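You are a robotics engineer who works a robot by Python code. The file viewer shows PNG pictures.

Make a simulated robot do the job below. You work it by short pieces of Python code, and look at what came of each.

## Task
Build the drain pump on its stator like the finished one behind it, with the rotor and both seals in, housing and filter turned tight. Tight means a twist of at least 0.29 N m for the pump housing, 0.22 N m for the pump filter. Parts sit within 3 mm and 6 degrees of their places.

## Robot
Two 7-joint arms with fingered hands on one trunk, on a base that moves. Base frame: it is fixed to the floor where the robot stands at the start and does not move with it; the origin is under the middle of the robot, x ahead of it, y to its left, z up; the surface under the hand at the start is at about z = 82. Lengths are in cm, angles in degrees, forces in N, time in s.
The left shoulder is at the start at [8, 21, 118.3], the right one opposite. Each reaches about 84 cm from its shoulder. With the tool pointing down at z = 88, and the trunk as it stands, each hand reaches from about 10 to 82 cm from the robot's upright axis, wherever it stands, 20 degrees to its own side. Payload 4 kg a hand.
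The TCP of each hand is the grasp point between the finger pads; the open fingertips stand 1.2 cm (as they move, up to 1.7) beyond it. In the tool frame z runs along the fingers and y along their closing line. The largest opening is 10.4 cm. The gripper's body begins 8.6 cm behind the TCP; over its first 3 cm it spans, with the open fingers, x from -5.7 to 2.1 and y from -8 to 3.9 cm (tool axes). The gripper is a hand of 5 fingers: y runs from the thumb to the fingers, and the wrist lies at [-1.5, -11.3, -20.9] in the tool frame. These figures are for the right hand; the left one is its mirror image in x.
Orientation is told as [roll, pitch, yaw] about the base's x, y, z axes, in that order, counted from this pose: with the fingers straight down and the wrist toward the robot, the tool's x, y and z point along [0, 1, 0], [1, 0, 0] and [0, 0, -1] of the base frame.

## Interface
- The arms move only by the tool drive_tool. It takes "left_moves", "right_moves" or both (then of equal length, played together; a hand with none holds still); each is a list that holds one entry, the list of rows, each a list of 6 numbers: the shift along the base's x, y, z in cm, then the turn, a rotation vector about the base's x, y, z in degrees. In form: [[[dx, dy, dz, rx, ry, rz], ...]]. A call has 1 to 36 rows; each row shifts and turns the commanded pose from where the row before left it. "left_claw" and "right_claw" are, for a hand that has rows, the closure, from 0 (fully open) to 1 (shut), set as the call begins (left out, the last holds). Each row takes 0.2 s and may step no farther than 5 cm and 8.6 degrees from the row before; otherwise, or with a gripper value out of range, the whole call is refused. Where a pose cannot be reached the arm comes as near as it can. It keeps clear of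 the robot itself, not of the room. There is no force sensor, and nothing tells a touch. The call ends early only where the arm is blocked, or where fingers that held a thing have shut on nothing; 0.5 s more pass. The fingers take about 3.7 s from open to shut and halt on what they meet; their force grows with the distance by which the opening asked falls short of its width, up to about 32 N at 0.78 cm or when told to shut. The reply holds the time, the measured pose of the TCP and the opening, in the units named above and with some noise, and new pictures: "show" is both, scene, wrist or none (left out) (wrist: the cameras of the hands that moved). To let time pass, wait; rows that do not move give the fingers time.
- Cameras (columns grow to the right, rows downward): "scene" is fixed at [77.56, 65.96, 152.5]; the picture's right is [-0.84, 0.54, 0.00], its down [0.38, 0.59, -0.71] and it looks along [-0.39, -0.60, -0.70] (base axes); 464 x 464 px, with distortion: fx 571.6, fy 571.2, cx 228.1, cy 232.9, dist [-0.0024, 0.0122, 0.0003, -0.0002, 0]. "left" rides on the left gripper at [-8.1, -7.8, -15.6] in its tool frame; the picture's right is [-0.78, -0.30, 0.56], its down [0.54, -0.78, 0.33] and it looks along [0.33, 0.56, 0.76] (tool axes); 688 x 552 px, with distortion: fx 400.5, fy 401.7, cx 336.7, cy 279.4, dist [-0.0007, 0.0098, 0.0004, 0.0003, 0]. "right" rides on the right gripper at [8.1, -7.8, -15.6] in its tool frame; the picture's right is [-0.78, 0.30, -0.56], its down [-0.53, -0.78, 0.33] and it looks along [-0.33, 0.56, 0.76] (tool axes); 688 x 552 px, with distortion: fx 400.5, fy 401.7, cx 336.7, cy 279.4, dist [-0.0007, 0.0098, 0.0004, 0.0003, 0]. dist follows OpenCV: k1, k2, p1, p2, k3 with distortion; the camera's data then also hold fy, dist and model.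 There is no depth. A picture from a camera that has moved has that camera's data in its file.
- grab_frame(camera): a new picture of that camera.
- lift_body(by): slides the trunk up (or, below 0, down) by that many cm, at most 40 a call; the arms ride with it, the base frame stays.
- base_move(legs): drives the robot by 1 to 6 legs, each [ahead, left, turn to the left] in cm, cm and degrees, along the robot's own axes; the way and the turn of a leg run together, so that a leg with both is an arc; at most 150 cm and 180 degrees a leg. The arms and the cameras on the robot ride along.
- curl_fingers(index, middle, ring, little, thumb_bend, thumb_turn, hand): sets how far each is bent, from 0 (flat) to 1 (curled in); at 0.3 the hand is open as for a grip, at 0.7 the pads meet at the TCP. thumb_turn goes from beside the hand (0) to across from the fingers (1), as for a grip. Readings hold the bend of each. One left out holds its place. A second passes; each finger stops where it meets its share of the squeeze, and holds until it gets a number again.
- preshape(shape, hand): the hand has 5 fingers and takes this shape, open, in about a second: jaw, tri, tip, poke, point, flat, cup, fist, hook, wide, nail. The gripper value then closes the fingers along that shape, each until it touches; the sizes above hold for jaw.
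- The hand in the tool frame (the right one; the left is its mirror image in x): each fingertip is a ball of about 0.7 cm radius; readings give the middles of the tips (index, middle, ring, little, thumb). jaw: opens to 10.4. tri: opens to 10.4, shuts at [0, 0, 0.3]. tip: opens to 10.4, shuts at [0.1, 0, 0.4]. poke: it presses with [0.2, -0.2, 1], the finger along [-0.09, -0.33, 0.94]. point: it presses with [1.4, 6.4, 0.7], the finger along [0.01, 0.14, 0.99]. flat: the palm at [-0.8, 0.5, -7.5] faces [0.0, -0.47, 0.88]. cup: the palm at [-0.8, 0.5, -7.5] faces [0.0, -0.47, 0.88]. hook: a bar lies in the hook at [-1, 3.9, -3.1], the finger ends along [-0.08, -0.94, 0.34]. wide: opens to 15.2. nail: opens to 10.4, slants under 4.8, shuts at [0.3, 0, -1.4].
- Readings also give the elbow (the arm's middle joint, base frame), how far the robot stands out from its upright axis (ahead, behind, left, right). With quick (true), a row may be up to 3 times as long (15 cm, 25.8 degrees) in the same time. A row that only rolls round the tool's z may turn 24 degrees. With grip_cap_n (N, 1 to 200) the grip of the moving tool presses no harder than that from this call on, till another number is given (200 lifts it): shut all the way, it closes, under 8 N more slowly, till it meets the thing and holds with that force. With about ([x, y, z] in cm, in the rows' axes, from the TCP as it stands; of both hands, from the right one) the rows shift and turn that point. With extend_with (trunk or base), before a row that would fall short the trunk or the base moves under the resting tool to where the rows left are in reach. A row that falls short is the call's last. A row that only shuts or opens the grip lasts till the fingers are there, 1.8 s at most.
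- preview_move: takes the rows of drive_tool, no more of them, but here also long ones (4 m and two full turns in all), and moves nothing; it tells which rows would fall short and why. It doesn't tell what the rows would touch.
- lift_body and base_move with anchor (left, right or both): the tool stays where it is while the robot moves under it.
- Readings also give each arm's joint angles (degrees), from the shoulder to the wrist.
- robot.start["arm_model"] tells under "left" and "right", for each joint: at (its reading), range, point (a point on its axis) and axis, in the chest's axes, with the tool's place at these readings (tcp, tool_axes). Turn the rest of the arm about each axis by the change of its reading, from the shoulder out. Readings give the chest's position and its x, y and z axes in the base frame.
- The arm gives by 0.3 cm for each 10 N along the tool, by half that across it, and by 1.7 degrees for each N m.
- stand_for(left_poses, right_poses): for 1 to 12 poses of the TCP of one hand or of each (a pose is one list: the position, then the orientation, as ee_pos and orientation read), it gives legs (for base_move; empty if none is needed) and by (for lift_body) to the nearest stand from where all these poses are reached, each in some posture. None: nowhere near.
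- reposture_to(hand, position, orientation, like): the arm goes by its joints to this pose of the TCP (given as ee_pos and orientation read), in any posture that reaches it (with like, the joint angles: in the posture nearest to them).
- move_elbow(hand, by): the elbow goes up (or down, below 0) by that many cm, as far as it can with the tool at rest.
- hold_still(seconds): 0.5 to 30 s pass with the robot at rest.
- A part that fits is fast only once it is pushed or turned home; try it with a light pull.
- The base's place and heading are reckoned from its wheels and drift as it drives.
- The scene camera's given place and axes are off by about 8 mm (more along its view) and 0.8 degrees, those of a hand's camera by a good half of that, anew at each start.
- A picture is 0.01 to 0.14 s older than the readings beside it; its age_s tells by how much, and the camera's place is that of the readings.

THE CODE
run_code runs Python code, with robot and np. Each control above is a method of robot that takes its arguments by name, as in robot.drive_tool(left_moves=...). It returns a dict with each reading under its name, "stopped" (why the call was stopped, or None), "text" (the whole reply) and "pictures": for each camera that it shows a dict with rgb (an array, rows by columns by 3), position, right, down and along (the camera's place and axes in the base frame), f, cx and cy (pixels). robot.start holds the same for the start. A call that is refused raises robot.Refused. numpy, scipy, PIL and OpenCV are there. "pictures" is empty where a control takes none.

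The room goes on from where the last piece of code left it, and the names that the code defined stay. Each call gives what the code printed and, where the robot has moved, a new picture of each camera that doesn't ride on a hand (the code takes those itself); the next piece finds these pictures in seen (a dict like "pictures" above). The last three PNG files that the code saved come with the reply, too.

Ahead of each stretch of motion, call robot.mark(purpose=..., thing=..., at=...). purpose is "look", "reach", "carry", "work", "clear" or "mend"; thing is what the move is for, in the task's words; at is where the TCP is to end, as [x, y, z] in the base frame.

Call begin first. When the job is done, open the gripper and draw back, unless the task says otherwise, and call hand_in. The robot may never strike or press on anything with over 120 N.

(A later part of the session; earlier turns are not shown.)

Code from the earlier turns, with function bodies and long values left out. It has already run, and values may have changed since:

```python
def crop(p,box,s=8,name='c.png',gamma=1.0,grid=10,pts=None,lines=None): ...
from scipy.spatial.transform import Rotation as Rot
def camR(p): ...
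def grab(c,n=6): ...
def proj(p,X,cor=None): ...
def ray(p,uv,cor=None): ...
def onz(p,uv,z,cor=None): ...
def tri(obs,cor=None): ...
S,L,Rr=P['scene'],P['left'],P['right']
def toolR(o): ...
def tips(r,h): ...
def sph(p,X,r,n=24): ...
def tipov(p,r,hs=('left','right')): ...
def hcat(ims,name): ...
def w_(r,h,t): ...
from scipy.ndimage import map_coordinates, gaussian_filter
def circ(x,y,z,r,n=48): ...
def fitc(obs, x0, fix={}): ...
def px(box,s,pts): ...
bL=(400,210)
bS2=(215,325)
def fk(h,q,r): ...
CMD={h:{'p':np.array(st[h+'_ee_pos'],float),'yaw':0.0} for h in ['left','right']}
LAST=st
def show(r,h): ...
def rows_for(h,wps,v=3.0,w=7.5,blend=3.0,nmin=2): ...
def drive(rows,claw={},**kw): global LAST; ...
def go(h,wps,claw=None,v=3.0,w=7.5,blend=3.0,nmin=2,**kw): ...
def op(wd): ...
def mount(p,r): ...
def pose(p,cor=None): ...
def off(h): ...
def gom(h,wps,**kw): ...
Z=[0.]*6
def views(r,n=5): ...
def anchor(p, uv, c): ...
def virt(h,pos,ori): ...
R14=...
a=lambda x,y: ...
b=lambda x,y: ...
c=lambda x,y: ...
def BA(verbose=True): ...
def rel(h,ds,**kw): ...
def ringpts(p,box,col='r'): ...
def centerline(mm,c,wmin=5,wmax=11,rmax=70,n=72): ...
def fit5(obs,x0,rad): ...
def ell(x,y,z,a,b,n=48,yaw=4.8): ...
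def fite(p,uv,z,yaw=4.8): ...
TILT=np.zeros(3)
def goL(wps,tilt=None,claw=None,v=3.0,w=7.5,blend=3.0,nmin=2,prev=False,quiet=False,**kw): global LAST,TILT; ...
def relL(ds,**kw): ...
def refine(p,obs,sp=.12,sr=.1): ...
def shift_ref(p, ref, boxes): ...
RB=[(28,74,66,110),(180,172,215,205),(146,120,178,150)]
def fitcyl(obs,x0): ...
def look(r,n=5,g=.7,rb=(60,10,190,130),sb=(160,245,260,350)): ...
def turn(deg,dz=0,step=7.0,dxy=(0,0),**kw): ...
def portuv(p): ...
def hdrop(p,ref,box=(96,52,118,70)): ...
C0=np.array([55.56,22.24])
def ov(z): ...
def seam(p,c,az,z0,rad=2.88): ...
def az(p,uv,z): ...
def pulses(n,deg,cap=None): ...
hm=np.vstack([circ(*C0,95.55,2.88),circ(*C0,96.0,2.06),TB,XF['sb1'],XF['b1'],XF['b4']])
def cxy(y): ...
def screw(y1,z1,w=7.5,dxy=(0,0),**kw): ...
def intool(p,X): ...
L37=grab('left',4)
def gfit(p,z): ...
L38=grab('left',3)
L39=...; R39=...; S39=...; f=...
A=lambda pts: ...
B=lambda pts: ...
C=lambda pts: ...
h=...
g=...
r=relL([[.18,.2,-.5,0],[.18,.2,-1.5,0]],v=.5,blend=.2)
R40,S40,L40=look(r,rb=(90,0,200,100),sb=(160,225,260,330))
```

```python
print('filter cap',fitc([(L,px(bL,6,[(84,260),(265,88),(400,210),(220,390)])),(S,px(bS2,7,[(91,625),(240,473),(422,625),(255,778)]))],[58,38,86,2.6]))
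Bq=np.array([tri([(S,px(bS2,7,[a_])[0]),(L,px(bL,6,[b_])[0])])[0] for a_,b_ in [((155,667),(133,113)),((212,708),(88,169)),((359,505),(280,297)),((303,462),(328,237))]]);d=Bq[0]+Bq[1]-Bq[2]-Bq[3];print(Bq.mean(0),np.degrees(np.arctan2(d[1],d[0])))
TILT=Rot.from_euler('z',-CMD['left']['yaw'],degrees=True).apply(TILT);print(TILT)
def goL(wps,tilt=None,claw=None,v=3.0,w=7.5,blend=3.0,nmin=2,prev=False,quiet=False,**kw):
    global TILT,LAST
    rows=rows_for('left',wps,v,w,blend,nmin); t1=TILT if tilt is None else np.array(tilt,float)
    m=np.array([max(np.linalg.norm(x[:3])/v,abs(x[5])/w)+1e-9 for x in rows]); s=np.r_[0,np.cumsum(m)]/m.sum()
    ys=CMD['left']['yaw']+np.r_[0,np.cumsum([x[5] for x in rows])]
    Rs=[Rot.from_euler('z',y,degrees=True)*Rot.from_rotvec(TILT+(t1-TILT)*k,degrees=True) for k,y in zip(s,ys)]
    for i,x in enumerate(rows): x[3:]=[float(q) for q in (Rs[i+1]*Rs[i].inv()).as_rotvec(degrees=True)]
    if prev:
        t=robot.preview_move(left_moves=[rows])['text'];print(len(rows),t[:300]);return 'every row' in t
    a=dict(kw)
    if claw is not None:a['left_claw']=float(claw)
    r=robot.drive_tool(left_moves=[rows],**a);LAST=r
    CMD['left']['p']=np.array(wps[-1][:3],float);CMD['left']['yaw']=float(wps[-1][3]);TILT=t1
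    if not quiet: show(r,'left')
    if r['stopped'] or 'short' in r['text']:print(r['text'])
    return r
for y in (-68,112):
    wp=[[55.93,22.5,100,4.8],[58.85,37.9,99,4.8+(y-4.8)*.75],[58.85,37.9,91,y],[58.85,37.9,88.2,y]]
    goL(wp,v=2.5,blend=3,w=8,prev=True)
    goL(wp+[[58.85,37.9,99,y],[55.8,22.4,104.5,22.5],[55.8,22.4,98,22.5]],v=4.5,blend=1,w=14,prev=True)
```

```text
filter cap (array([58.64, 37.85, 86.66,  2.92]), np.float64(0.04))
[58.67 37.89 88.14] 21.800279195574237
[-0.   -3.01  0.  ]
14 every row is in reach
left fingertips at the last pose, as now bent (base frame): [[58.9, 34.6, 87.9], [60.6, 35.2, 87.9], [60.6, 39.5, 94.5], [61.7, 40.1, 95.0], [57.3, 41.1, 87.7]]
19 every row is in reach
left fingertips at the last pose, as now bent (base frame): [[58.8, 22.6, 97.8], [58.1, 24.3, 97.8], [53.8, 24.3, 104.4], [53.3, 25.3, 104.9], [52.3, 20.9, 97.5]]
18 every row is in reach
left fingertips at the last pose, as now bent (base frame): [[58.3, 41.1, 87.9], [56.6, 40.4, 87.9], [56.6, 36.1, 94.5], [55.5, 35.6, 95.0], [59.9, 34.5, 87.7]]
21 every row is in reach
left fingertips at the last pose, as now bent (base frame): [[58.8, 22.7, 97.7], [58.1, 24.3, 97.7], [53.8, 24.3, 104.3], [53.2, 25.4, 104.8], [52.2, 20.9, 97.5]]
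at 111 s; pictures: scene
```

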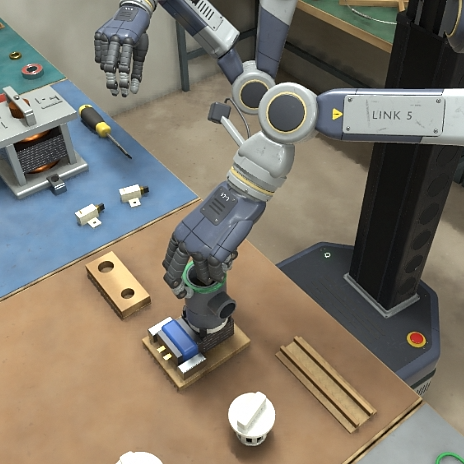

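```python
robot.mark(purpose='clear',thing='green seal',at=[55.6,22.3,99])
r=drive({'left':[[0,0,-.05,0,0,0],Z,Z,Z,[0,0,.5,0,0,0],[0,0,1.2,0,0,0],[0,0,1.3,0,0,0]]},{'left':op(6.8)})
robot.mark(purpose='reach',thing='pump filter',at=[58.65,37.9,88.2])
r=goL([[58.87,37.8,98,-55],[58.87,37.8,90.3,-68.2]],v=2.5,blend=4,w=8,claw=op(3.0))
R41,S41,L41=views(r);mount(L41,r);shift_ref(R41,R14,RB);r41=r
crop(L41,(270,260,470,460),5,'a.png',gamma=1.3,pts=np.vstack([tipov(L41,r,['left']),proj(L41,Bq),proj(L41,circ(58.64,37.87,86.66,2.9))]))
crop(S41,(165,250,300,460),5,'b.png',pts=tipov(S41,r,['left']))
crop(R41,(40,0,200,110),7,'c.png')
```

```text
t 114.0 stop None | pos [55.47, 22.48, 98.72] cmd [55.93 22.5  98.75] 4.8 ori [-0.2, -3.1, 4.6] w 6.82
   tips [[-0.91, 3.97, 0.37], [0.93, 4.12, 0.39], [2.55, -0.73, -5.6], [3.57, -0.78, -6.18], [0.01, -4.24, 0.31]] bend [0.44, 0.44, 0.95, 0.96, 0.43, 0.99] q [53.8, 96.2, -93.6, 101.6, 60.5, -62.6, 62.2] chest [0.36, 0.13, 118.41]
t 117.1 stop None | pos [58.65, 37.74, 90.17] cmd [58.87 37.8  90.3 ] -68.2 ori [0.1, -2.9, -68.3] w 3.02
   tips [[-0.84, 2.19, 0.34], [0.86, 2.23, 0.35], [2.55, -0.73, -5.6], [3.71, -0.73, -6.08], [0.04, -2.19, 0.28]] bend [0.59, 0.59, 0.95, 0.96, 0.58, 1.0] q [49.6, 78.1, -79.0, 36.7, 114.1, -82.2, -86.0] chest [0.36, 0.01, 118.32]
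mount [ -8.22  -7.88 -15.51] [[-0.7759, -0.295, 0.5576], [0.5345, -0.777, 0.3326], [0.3351, 0.5561, 0.7606]] fk [58.43 37.53 90.42]
shift [[-0.11999999731779099, -0.20000000298023224], [0.17000000178813934, 0.009999999776482582], [0.029999999329447746, -0.05000000074505806]]
at 117 s; pictures: scene, a.png, b.png, c.png
```

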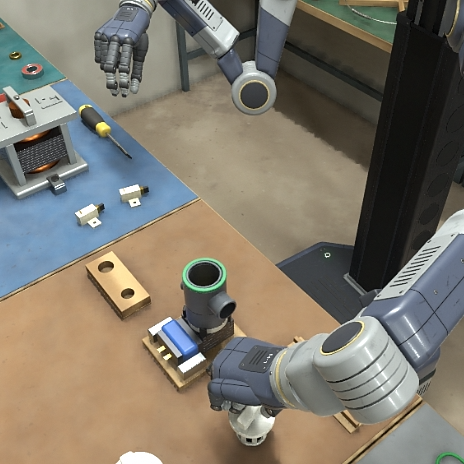

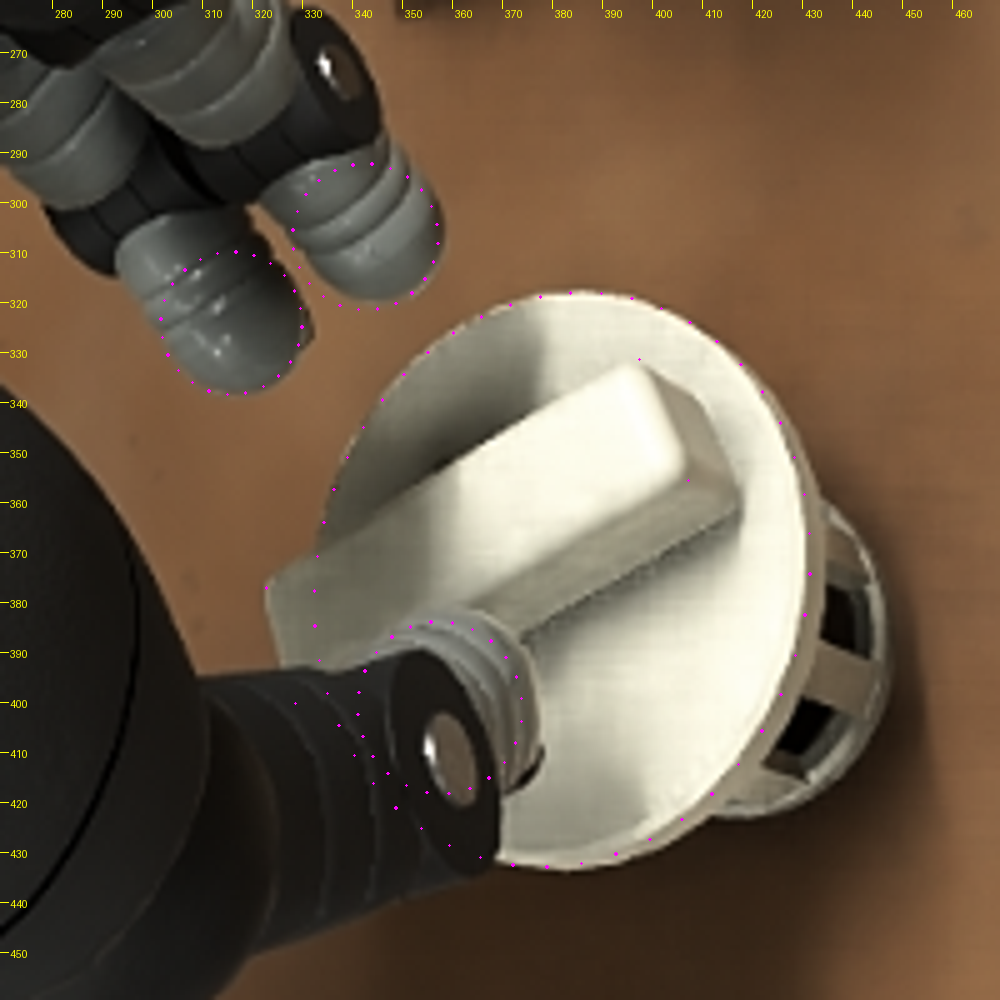

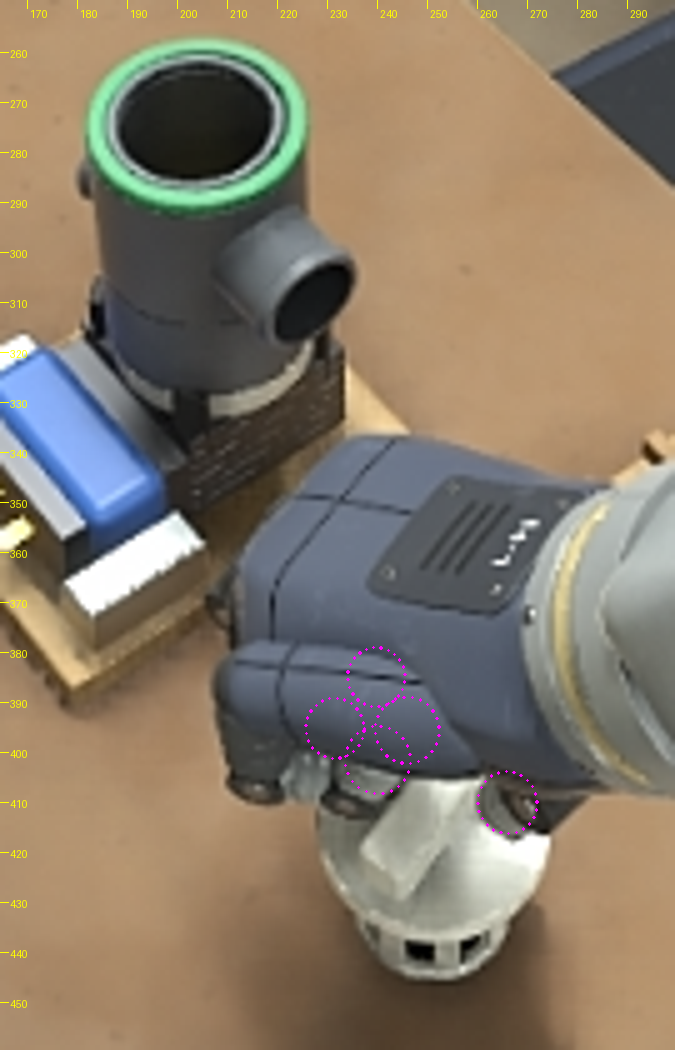

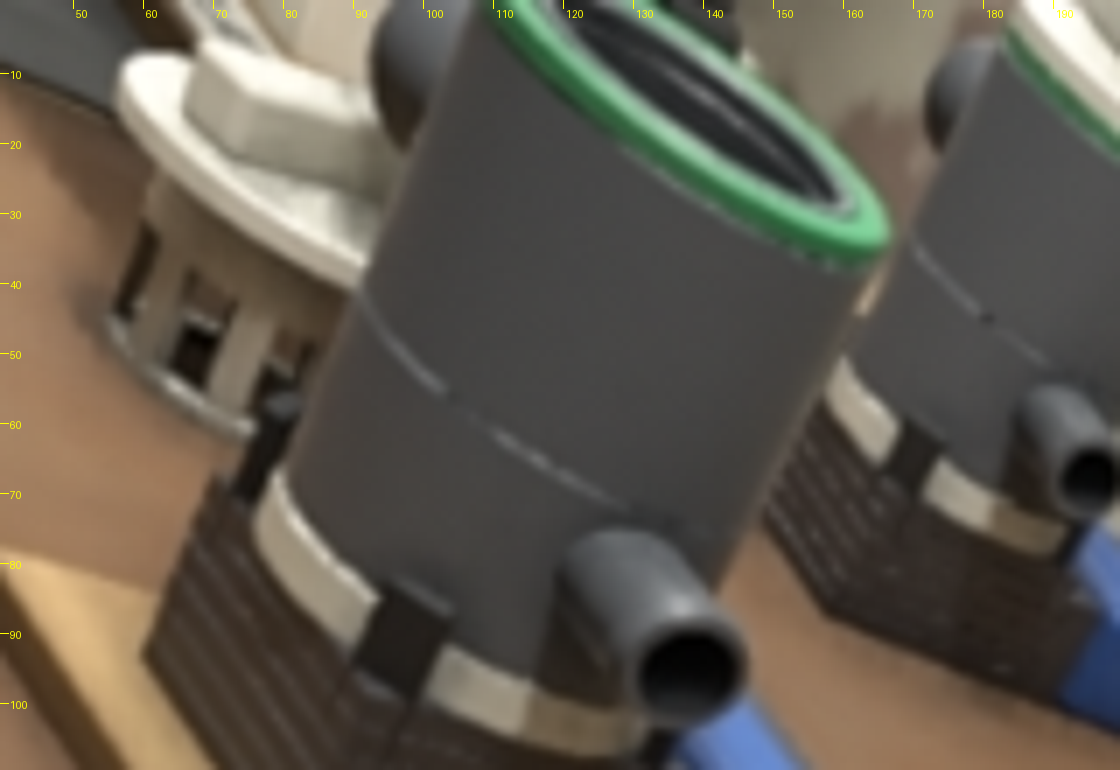

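```python
r=relL([[.04,.1,-2.0,0]],v=.9,claw=op(2.2))
L42=grab('left',3)
r=drive({'left':[Z]},{'left':1.0},grip_cap_n=12)
L43=grab('left',3)
hcat([crop(p,(270,270,440,440),4,None,gamma=1.1) for p in (L42,L43)],'a.png')
```

```text
t 118.5 stop None | pos [58.62, 37.85, 88.29] cmd [58.91 37.9  88.3 ] -68.2 ori [0.0, -3.0, -68.5] w 2.28
   tips [[-0.88, 1.85, 0.41], [0.93, 1.84, 0.41], [2.52, -0.74, -5.52], [3.57, -0.8, -6.18], [0.01, -1.91, 0.41]] bend [0.61, 0.61, 0.95, 0.96, 0.61, 1.0] q [48.5, 76.4, -78.7, 34.3, 113.3, -81.6, -88.2] chest [0.36, 0.0, 118.32]
t 120.8 stop None | pos [58.71, 37.85, 88.34] cmd [58.91 37.9  88.3 ] -68.2 ori [-0.1, -3.1, -68.3] w 1.04
   tips [[-0.77, 1.12, 0.45], [0.87, 0.97, 0.48], [2.53, -0.69, -6.39], [3.64, -0.64, -6.9], [0.03, -1.35, 0.21]] bend [0.67, 0.68, 1.0, 1.0, 0.65, 1.0] q [48.8, 76.3, -78.8, 34.9, 113.2, -81.5, -87.8] chest [0.36, 0.01, 118.32]
at 121 s; pictures: scene, a.png
```

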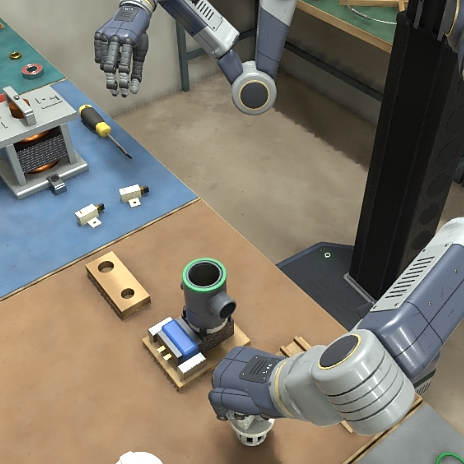

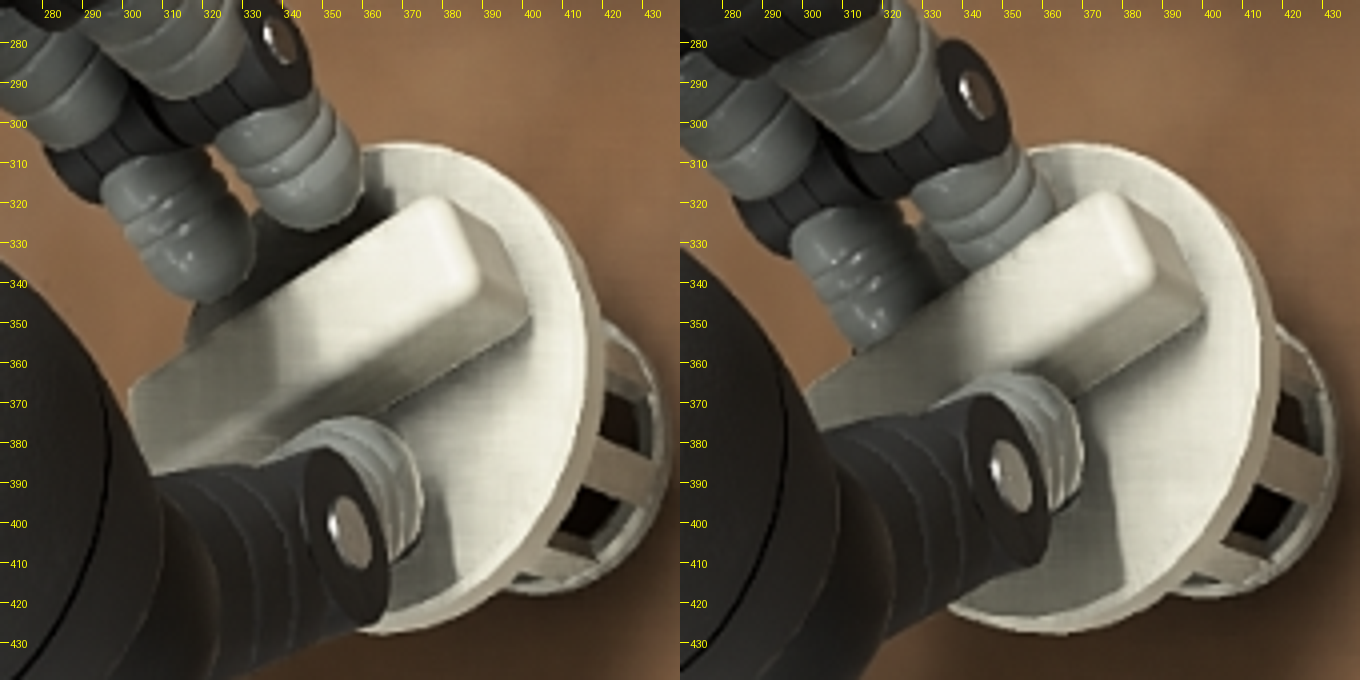

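```python
robot.mark(purpose='carry',thing='pump filter',at=[55.56,22.24,98.5])
r=relL([[0,0,1.5,0]],v=.8)
R44,S44,L44=views(r,4);shift_ref(R44,R14,RB)
hcat([crop(p,(270,270,450,440),4,None,gamma=1.1) for p in (L43,L44)],'a.png')
hcat([crop(R44,(40,0,120,70),9,None),crop(S44,(210,380,290,464),8,None)],'b.png')
```

```text
t 121.8 stop None | pos [58.67, 37.75, 89.79] cmd [58.91 37.9  89.8 ] -68.2 ori [0.0, -2.9, -68.3] w 1.04
   tips [[-0.77, 1.12, 0.45], [0.87, 0.97, 0.48], [2.49, -0.38, -6.59], [3.66, -0.53, -7.07], [0.03, -1.35, 0.21]] bend [0.67, 0.68, 1.0, 1.0, 0.65, 1.0] q [49.2, 77.5, -78.1, 35.9, 113.1, -82.5, -86.4] chest [0.37, 0.0, 118.32]
shift [[-0.10999999940395355, -0.2800000011920929], [0.14000000059604645, -0.14000000059604645], [0.029999999329447746, -0.18000000715255737]]
at 122 s; pictures: scene, a.png, b.png
```

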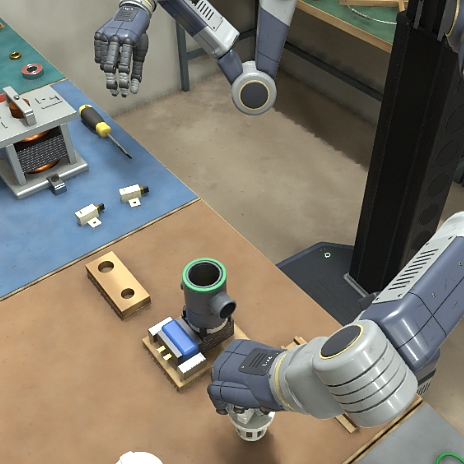

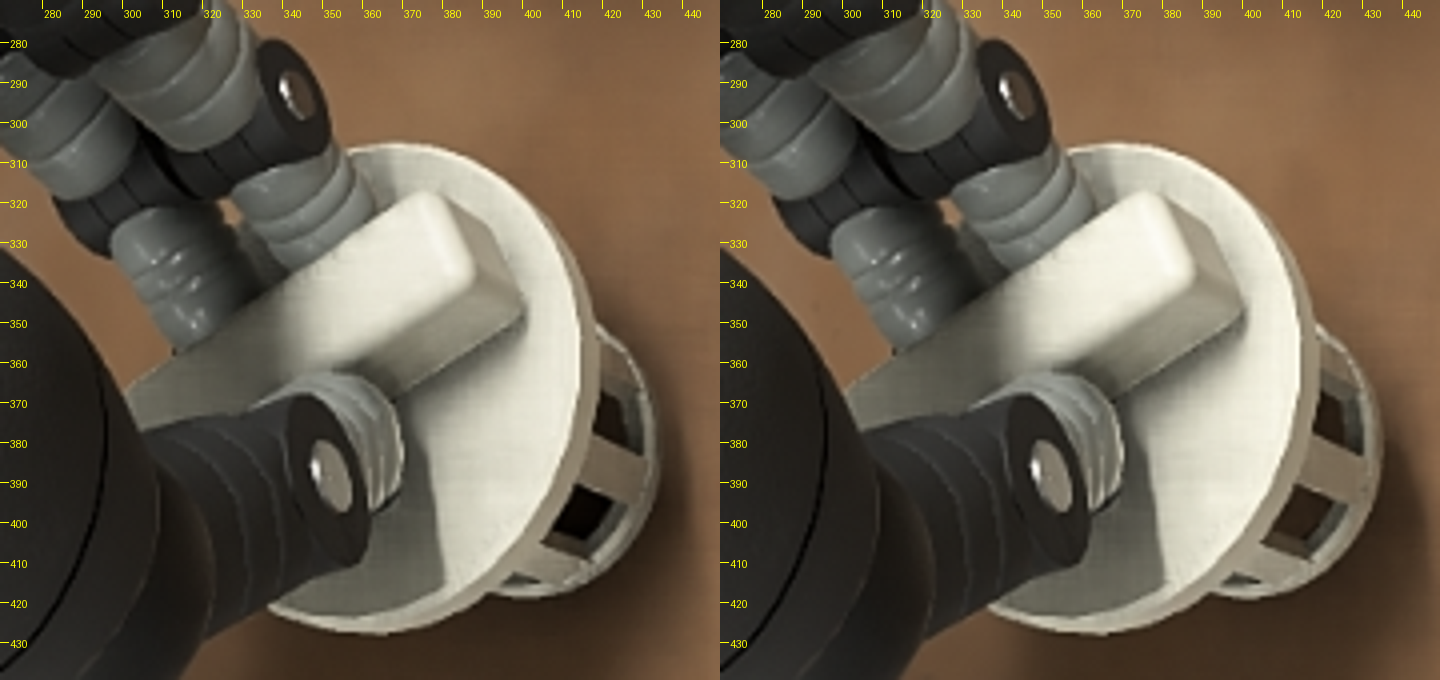

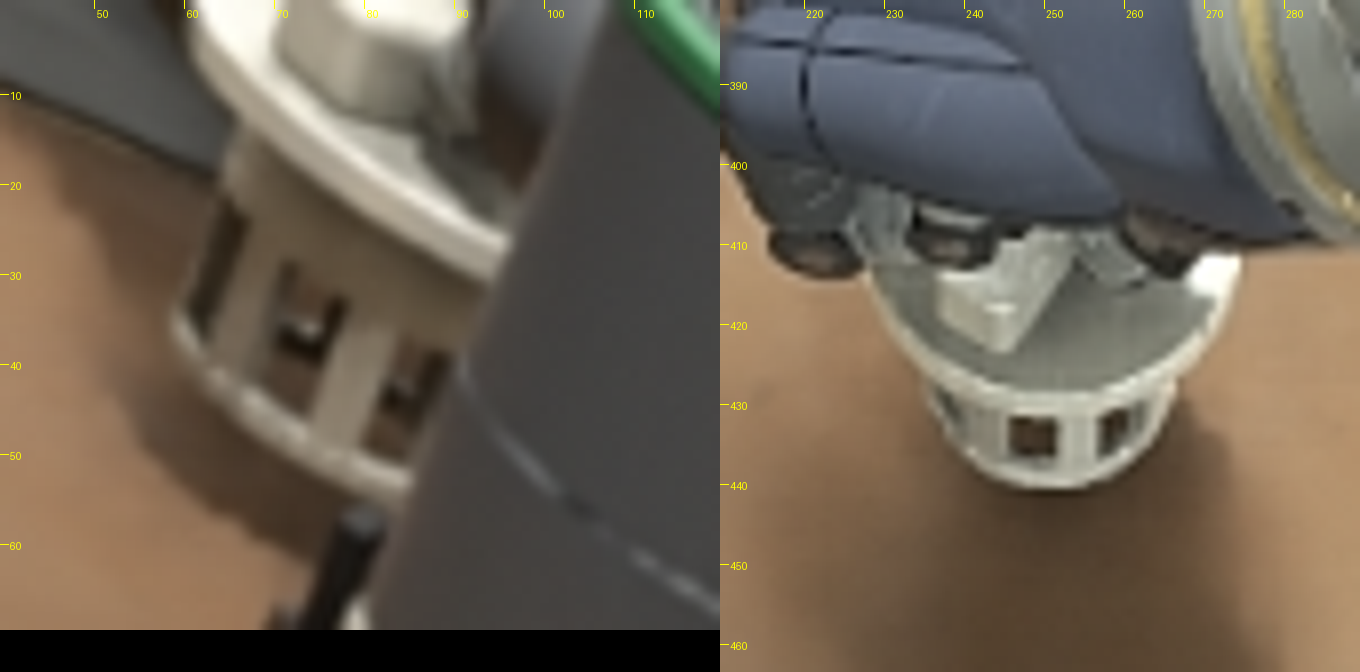

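```python
wp=[[58.7,36.5,103,-35],[55.85,22.4,105.3,18],[55.85,22.4,103.0,22.5]]
if goL(wp,v=2.5,blend=4,prev=True):
    r=goL(wp,v=2.5,blend=4)
    R45,S45,L45=views(r,6);shift_ref(R45,R14,RB);mount(L45,r);r45=r
    crop(L45,(290,280,540,480),5,'a.png',gamma=.8,grid=20,pts=proj(L45,hm))
    crop(S45,(165,205,245,305),10,'b.png',gamma=.8)
    crop(R45,(100,0,190,60),12,'c.png',gamma=.8)
```

```text
15 every row is in reach
left fingertips at the last pose, as now bent (base frame): [[56.9, 22.0, 102.7], [56.2, 23.5, 102.6], [53.9, 24.3, 109.6], [53.3, 25.4, 110.1], [54.4, 21.8, 102.6]]
t 125.8 stop None | pos [55.55, 22.28, 103.13] cmd [ 55.85  22.4  103.  ] 22.5 ori [0.1, -2.8, 22.2] w 1.02
   tips [[-0.9, 0.94, 0.39], [0.87, 0.97, 0.48], [2.49, -0.38, -6.59], [3.66, -0.53, -7.07], [0.01, -1.42, 0.32]] bend [0.68, 0.68, 1.0, 1.0, 0.65, 1.0] q [45.3, 87.8, -77.2, 99.5, 51.2, -91.4, 71.2] chest [0.32, 0.07, 118.27]
shift [[-0.25999999046325684, -0.3400000035762787], [0.019999999552965164, -0.3100000023841858], [-0.20000000298023224, -0.3199999928474426]]
mount [ -8.13  -7.74 -15.47] [[-0.7764, -0.2932, 0.5579], [0.5332, -0.7776, 0.3333], [0.3361, 0.5562, 0.7601]] fk [ 55.35  22.14 103.15]
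at 126 s; pictures: scene, a.png, b.png, c.png
```

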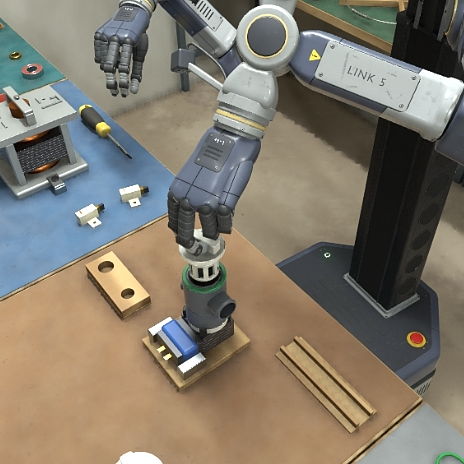

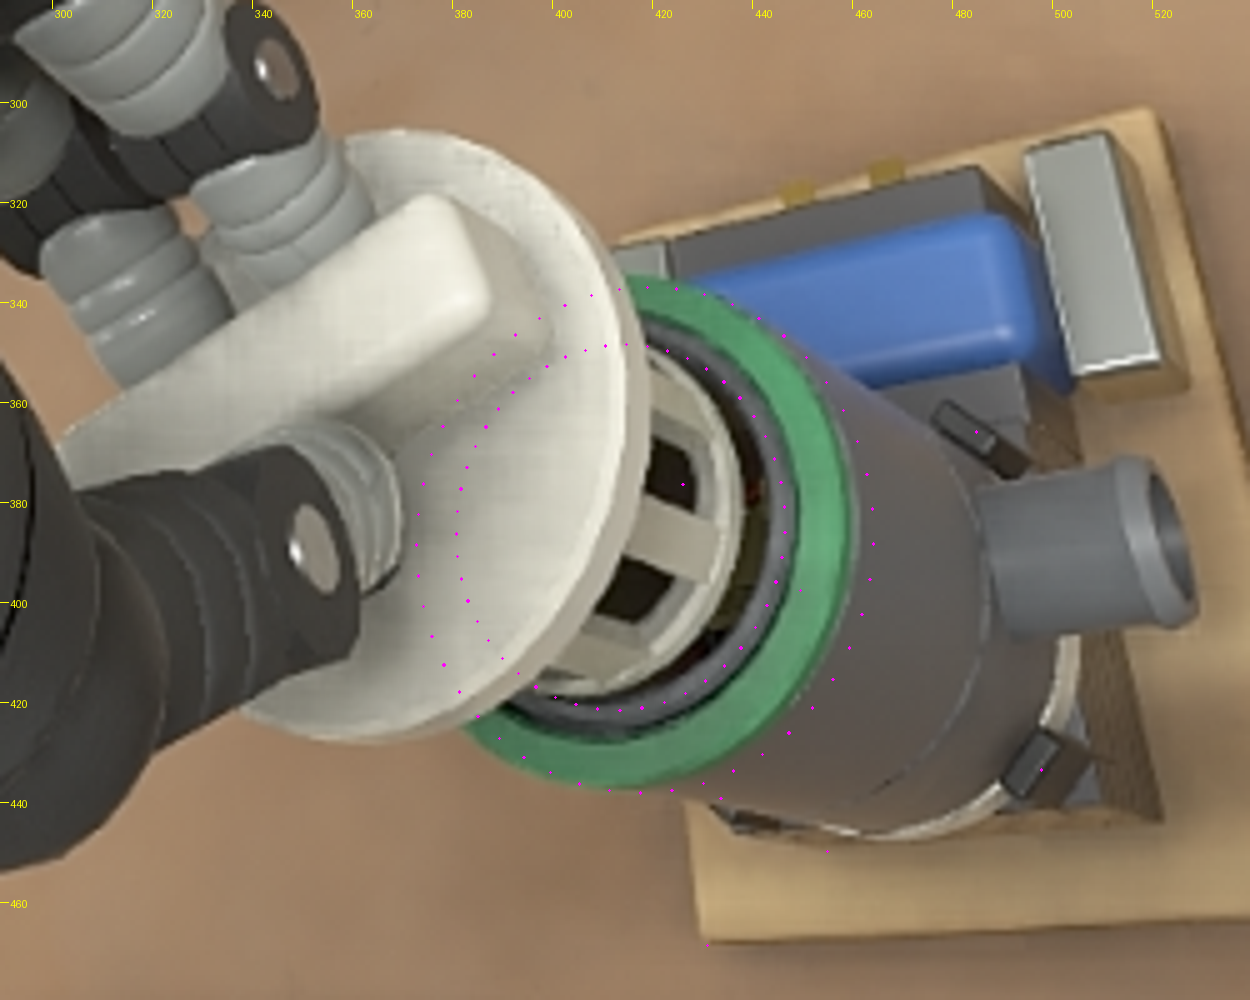

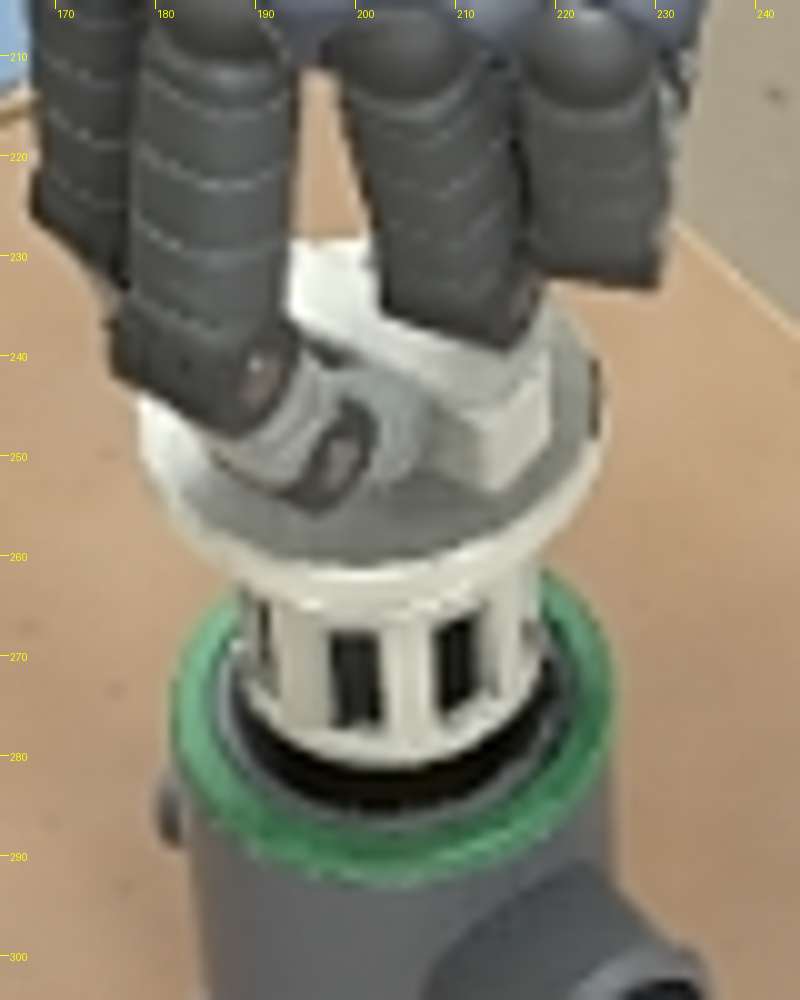

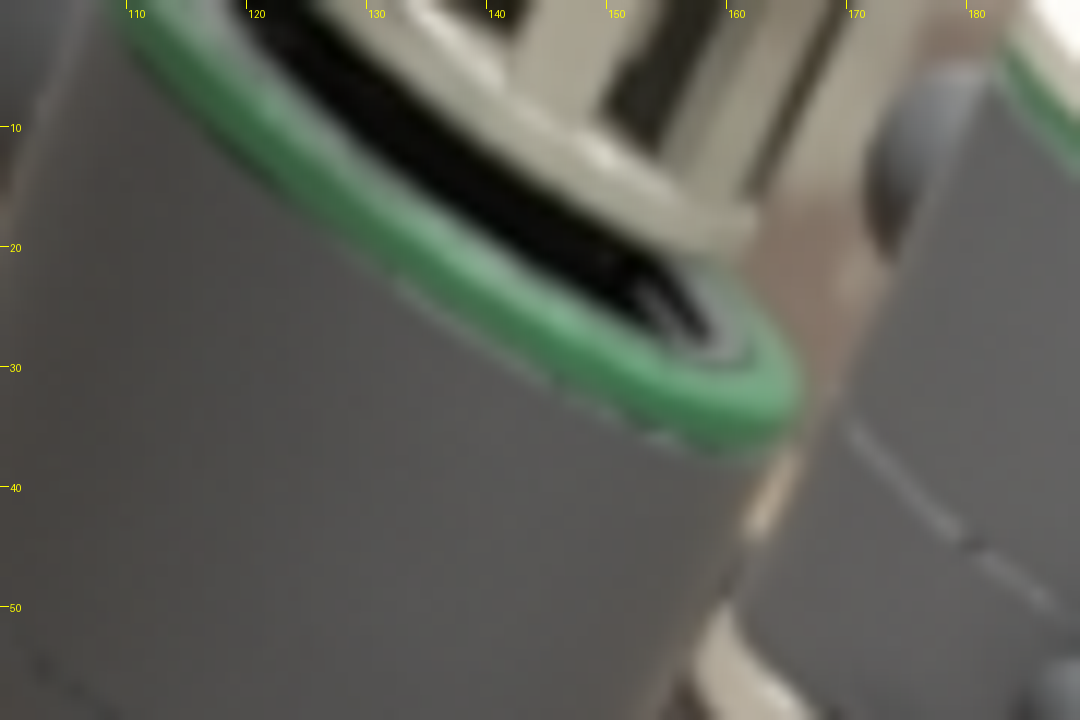

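```python
A=lambda pts:px((290,280),5,pts);B=lambda pts:px((165,205),10,pts);C=lambda pts:px((100,0),12,pts)
refine(L45,dict(zip(['tab1','tab4','sb2','b1','blk'],A([(1033,763),(967,428),(1165,821),(701,941),(1108,128)]))))
h=fitcyl([(L45,A([(655,340),(735,405),(769,520),(735,635),(620,705),(560,703)]),0,2.05),(S45,B([(231,700),(275,782),(380,815),(490,785),(559,695)]),0,2.05),(R45,C([(240,22),(380,158),(560,285),(690,340)]),0,2.05)],[55.56,22.24,96])
g=fitcyl([(L45,A([(655,352),(715,415),(743,520),(710,625),(600,695)]),0.05,2.0),(S45,B([(246,690),(290,745),(385,770),(480,742),(543,672)]),0.05,2.0),(R45,C([(335,15),(450,118),(580,205),(700,255),(750,240)]),0.05,2.0),
(L45,A([(400,128),(540,185),(625,380),(580,590),(400,730)]),4.58,2.9),(S45,B([(137,425),(608,410)]),4.5,2.9),(L45,A([(649,420),(600,595)]),4.15,2.9)],[55.56,22.24,96.9])
print(h[:3]-g[:3])
```

```text
refine left [ 0.09  0.05 -0.03 -0.02  0.04  0.01] [-0.2  0.2  0.1 -0.2  0.5 -0.1 -0.2 -0.2 -0.1  0.5]
base [55.51 22.23 96.08] tilt [2.89 2.41] [ 1.7 -0.   0.1  1.   0.3  0.6  1.3  0.8 -0.   0.3  2.5 -0.9  0.2  0.2 -0.4]
base [55.48 22.21 96.77] tilt [0.43 0.98] [-0.4 -0.8  0.3  0.9  0.2 -0.6  0.3  0.3 -0.4  0.4 -0.7  0.7  0.8 -0.2  3.8  0.8 -0.3 -0.5  0.8 -0.5  0.4  0.4 -0.1 -0. ]
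[ 0.03  0.02 -0.69]
at 126 s; pictures: none, as the robot has not moved
```

```python
r=relL([[.06,.02,-.5,0],[.06,.02,-1.5,0],[.04,-.03,-4.55,0]],v=.7,blend=.2)
R46,S46,L46=look(r,rb=(90,0,200,100),sb=(160,225,260,330),g=.9);mount(L46,r)
crop(L46,(270,270,490,470),4,'b.png',gamma=.9,grid=20)
```

```text
t 127.9 stop None | pos [55.73, 22.29, 99.12] cmd [55.89 22.37 98.45] 22.5 ori [0.0, -3.4, 22.1] w 1.06
   tips [[-0.9, 0.94, 0.39], [0.87, 0.97, 0.48], [2.49, -0.38, -6.59], [3.66, -0.53, -7.07], [0.01, -1.42, 0.32]] bend [0.68, 0.68, 1.0, 1.0, 0.65, 1.0] q [46.1, 83.2, -82.2, 100.2, 45.7, -87.4, 73.2] chest [0.11, 0.03, 118.32]
shift [[0.3100000023841858, -0.1899999976158142], [0.28999999165534973, -0.25], [0.14000000059604645, -0.17000000178813934]]
mount [ -8.15  -7.83 -15.52] [[-0.7761, -0.2948, 0.5574], [0.5339, -0.7776, 0.3322], [0.3355, 0.5554, 0.7609]] fk [55.38 22.14 99.19]
at 128 s; pictures: scene, a.png, b.png
```

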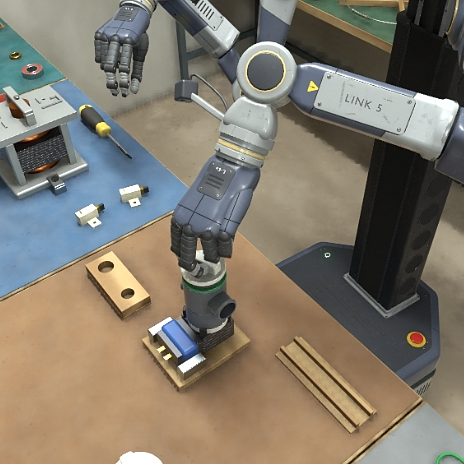

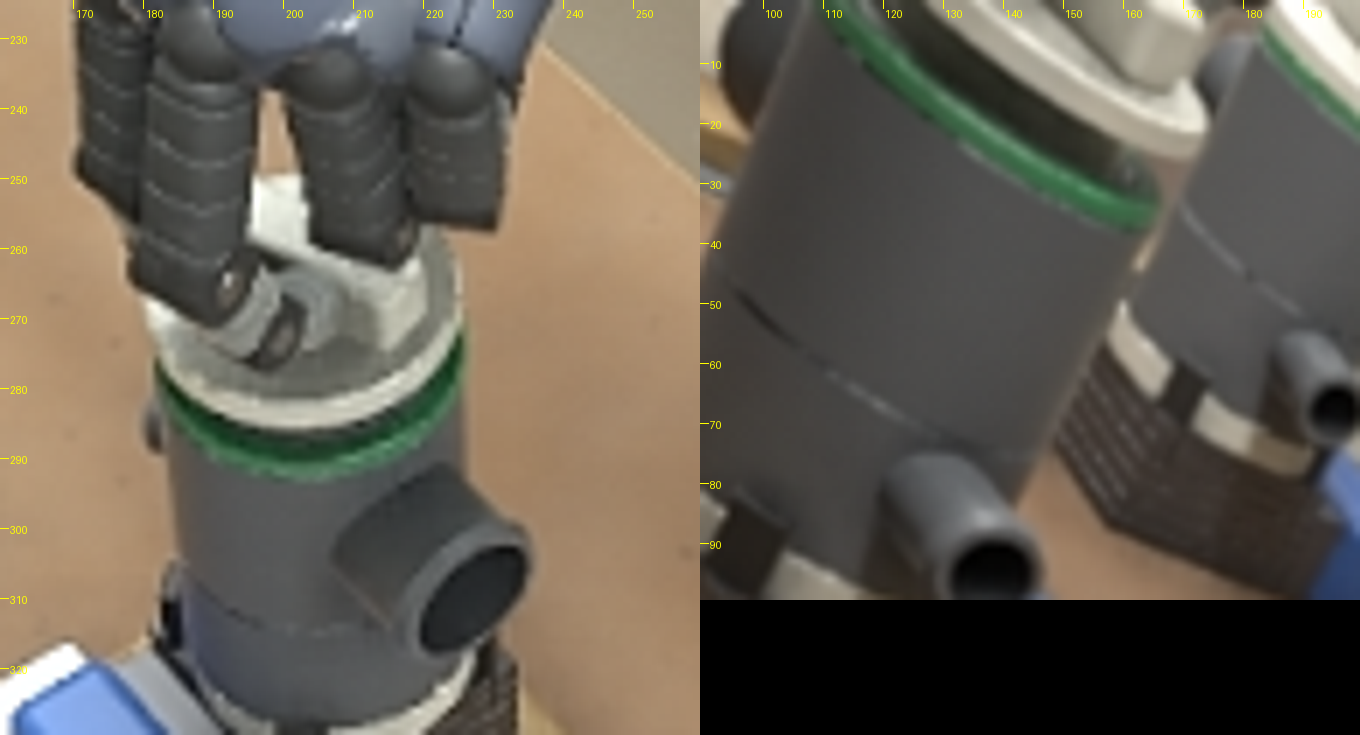

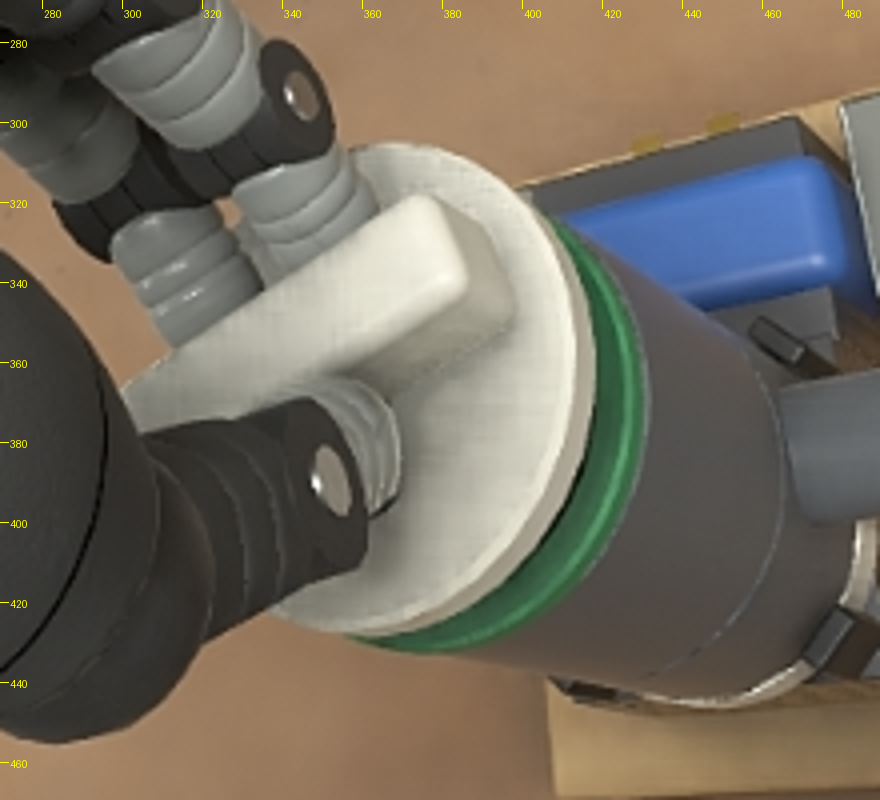

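```python
YS=[-170,-140,-68,22,57,100,130,160];XS=[55.77,55.78,55.83,55.89,55.88,55.83,55.72,55.7];YY=[22.3,22.26,22.17,22.36,22.4,22.38,22.48,22.46]
def capz(p,azs,z0,c=C0,rad=2.9):
    # lower edge of the white cap: brightest rise going up the wall
    zs=np.arange(z0-.7,z0+.7,.02);g=p['rgb'][...,0];o=[]
    for a in np.radians(azs):
        u=proj(p,np.c_[np.full_like(zs,c[0]+rad*np.cos(a)),np.full_like(zs,c[1]+rad*np.sin(a)),zs]);o.append(map_coordinates(g,[u[:,1],u[:,0]],order=3,mode='nearest'))
    d=np.gradient(gaussian_filter(np.mean(o,0),3));return zs[np.argmax(d)].round(2)
def caph(R_,S_,z0): print('cap underside',capz(R_,np.arange(255,295,2),z0),capz(S_,np.arange(40,85,2),z0))
caph(R46,S46,96.9)
print('sample',capz(R46,np.arange(225,275,2),95,c=[74.6,41.05])+1.02,capz(L,np.arange(165,215,2),95,c=[74.6,41.05])+1.02)
robot.mark(purpose='work',thing='pump filter',at=[55.56,22.24,98.3])
screw(-125,98.45,prev=True);screw(-135,98.45,prev=True)
r=screw(-120,98.45,w=8)
R47,S47,L47=look(r,rb=(90,0,200,100),sb=(160,225,260,330),g=.9);caph(R47,S47,96.7)
crop(L47,(270,270,490,470),4,'b.png',gamma=.9,grid=20)
```

```text
cap underside 97.08 97.08
sample 95.97999999999999 96.06
22 every row is in reach
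left fingertips at the last pose, as now bent (base frame): [[54.3, 21.8, 98.1], [55.8, 20.8, 98.1], [58.1, 21.3, 105.0], [59.2, 20.8, 105.5], [56.4, 23.3, 98.1]]
Traceback (most recent call last):
  File "code65", line 13, in <module>
    screw(-125,98.45,prev=True);screw(-135,98.45,prev=True)
    ~~~~~^^^^^^^^^^^^^^^^^^^^^^
  File "code46", line 8, in screw
    if r: print('LAG',round((r['left_orientation'][2]-CMD['left']['yaw']+180)%360-180,2),'elbow',r['left_elbow'])
                             ~^^^^^^^^^^^^^^^^^^^^
TypeError: 'bool' object is not subscriptable
at 128 s; pictures: scene
```

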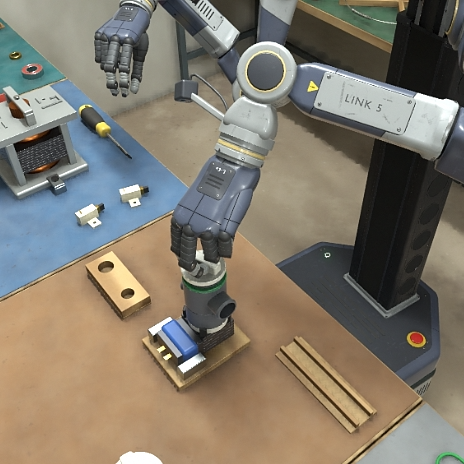

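```python
def screw(y1,z1,w=7.5,dxy=(0,0),**kw):
    y0=CMD['left']['yaw'];z0=CMD['left']['p'][2];n=max(1,int(abs(y1-y0)/30))
    wps=[list(np.add(cxy(y),dxy))+[z,y] for y,z in zip(np.linspace(y0,y1,n+1)[1:],np.linspace(z0,z1,n+1)[1:])]
    r=goL(wps,w=w,**kw)
    if isinstance(r,dict): print('LAG',round((r['left_orientation'][2]-CMD['left']['yaw']+180)%360-180,2),'elbow',r['left_elbow'])
    return r
r=screw(-110,98.5,w=8)
R47,S47,L47=look(r,rb=(90,0,200,100),sb=(160,225,260,330),g=.9);caph(R47,S47,96.7)
crop(L47,(270,270,490,470),4,'b.png',gamma=.9,grid=20)
```

```text
t 132.0 stop None | pos [55.51, 22.07, 98.97] cmd [55.8  22.22 98.5 ] -110.0 ori [-0.1, -3.2, -109.8] w 1.12
   tips [[-0.82, 1.08, 0.38], [0.86, 0.9, 0.35], [2.49, -0.38, -6.59], [3.66, -0.53, -7.07], [0.07, -1.38, 0.21]] bend [0.68, 0.69, 1.0, 1.0, 0.64, 1.0] q [33.4, 83.4, -70.1, 43.2, 111.4, -104.4, -94.1] chest [0.21, 0.01, 118.44]
LAG 0.2 elbow [31.8, 38.96, 114.31]
shift [[-0.1599999964237213, -0.15000000596046448], [-0.09000000357627869, -0.17000000178813934], [-0.1899999976158142, -0.009999999776482582]]
cap underside 96.94 96.92
at 132 s; pictures: scene, a.png, b.png
```

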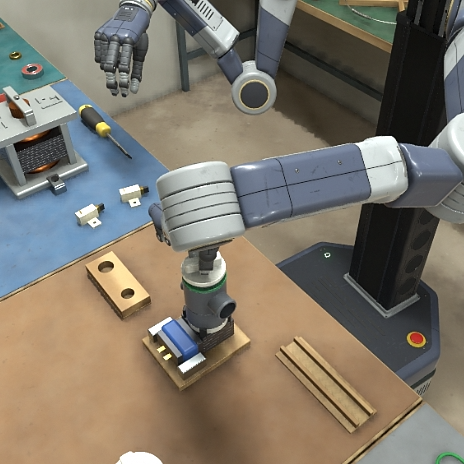

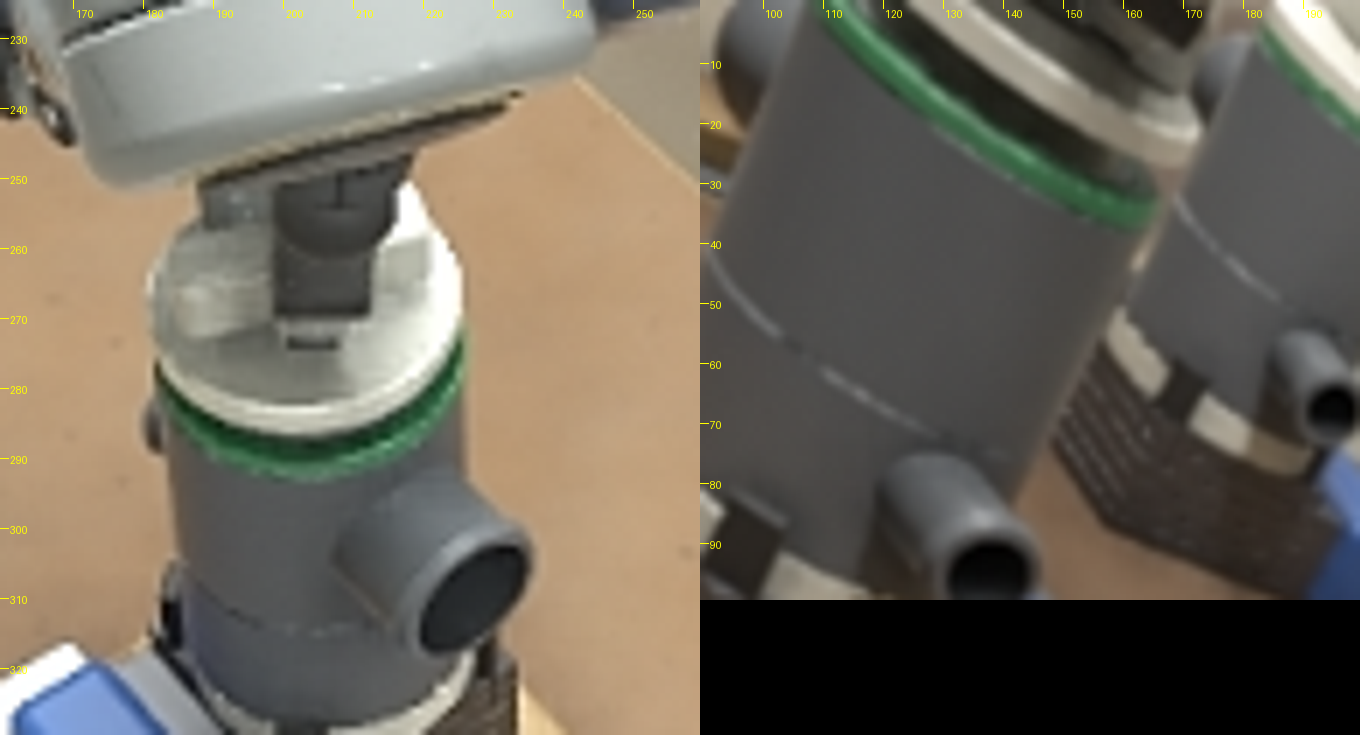

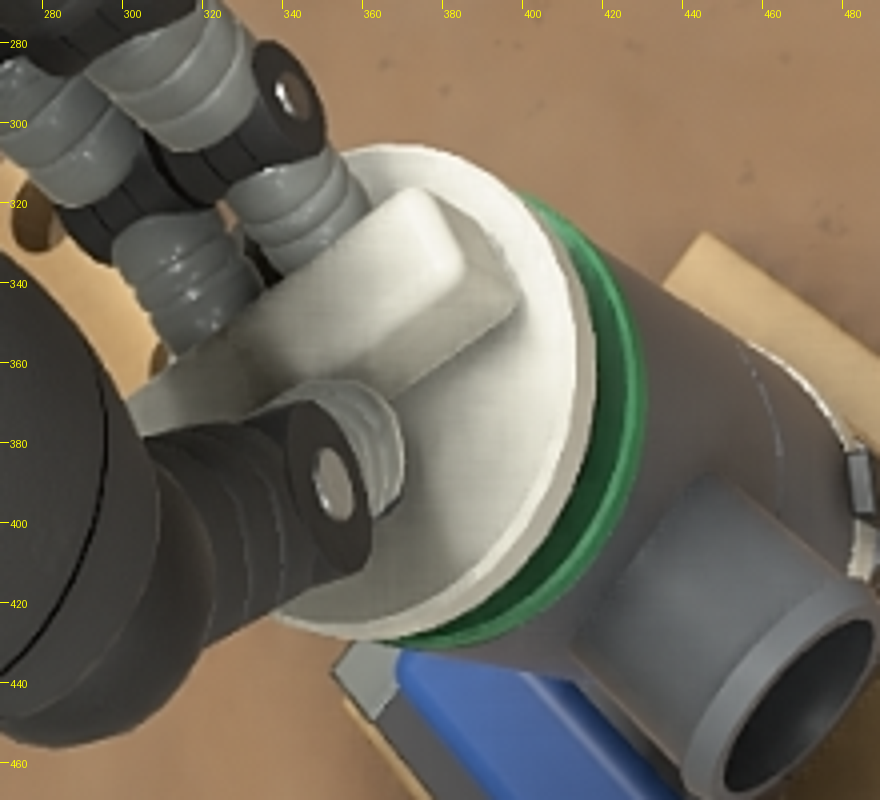

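```python
def rolls(deg,mx=16):
    n=int(np.ceil(abs(deg)/mx+1.6));w=np.ones(n);w[[0,-1]]=.4;w[[1,-2]]=.8
    return [[0.,0.,0.,0.,0.,float(d)] for d in w/w.sum()*deg]
def regrip(y1,z1,cap=12):
    global TILT
    c=CMD['left'];rv=-Rot.from_euler('z',c['yaw'],degrees=True).apply(TILT)/2;xy=np.array([55.84,22.29])-c['p'][:2]
    up=z1+2.0-c['p'][2]-.25
    rows=[[0,0,.25,0,0,0],Z,[xy[0]/2,xy[1]/2,up/2,*rv],[xy[0]/2,xy[1]/2,up/2,*rv]]+rolls(y1-c['yaw'],18)+[[0,0,-1.,0,0,0],[0,0,-.7,0,0,0],[0,0,-.3,0,0,0]]
    rows=[[float(v) for v in x] for x in rows]
    t=robot.preview_move(left_moves=[rows])['text'];assert 'every row' in t,t
    r=drive({'left':rows},{'left':op(2.5)});TILT=np.zeros(3)
    return r
r=regrip(72,98.8)
L48=grab('left',3)
r=drive({'left':[Z]},{'left':1.0},grip_cap_n=12)
L49=grab('left',3)
hcat([crop(p,(270,270,450,450),4,None) for p in (L48,L49)],'a.png')
```

```text
t 136.3 stop None | pos [55.51, 22.07, 98.9] cmd [55.84 22.29 98.8 ] 72.0 ori [0.1, -0.2, 71.8] w 2.69
   tips [[-0.88, 1.85, 0.43], [0.96, 1.9, 0.36], [2.48, -0.7, -5.46], [3.53, -0.9, -6.12], [-0.04, -2.07, 0.31]] bend [0.61, 0.61, 0.95, 0.96, 0.6, 1.0] q [27.2, 99.6, -98.1, 80.3, 69.5, -104.3, 121.3] chest [0.23, 0.13, 118.22]
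t 138.8 stop None | pos [55.51, 22.09, 98.88] cmd [55.84 22.29 98.8 ] 72.0 ori [0.1, -0.2, 71.8] w 1.19
   tips [[-0.96, 1.36, 0.31], [0.8, 1.34, 0.4], [2.49, -0.66, -6.35], [3.61, -0.66, -6.95], [-0.05, -1.1, 0.21]] bend [0.65, 0.66, 1.0, 1.0, 0.67, 1.0] q [27.3, 99.5, -98.1, 80.2, 69.4, -104.1, 121.2] chest [0.18, 0.08, 118.22]
at 139 s; pictures: scene, a.png
```

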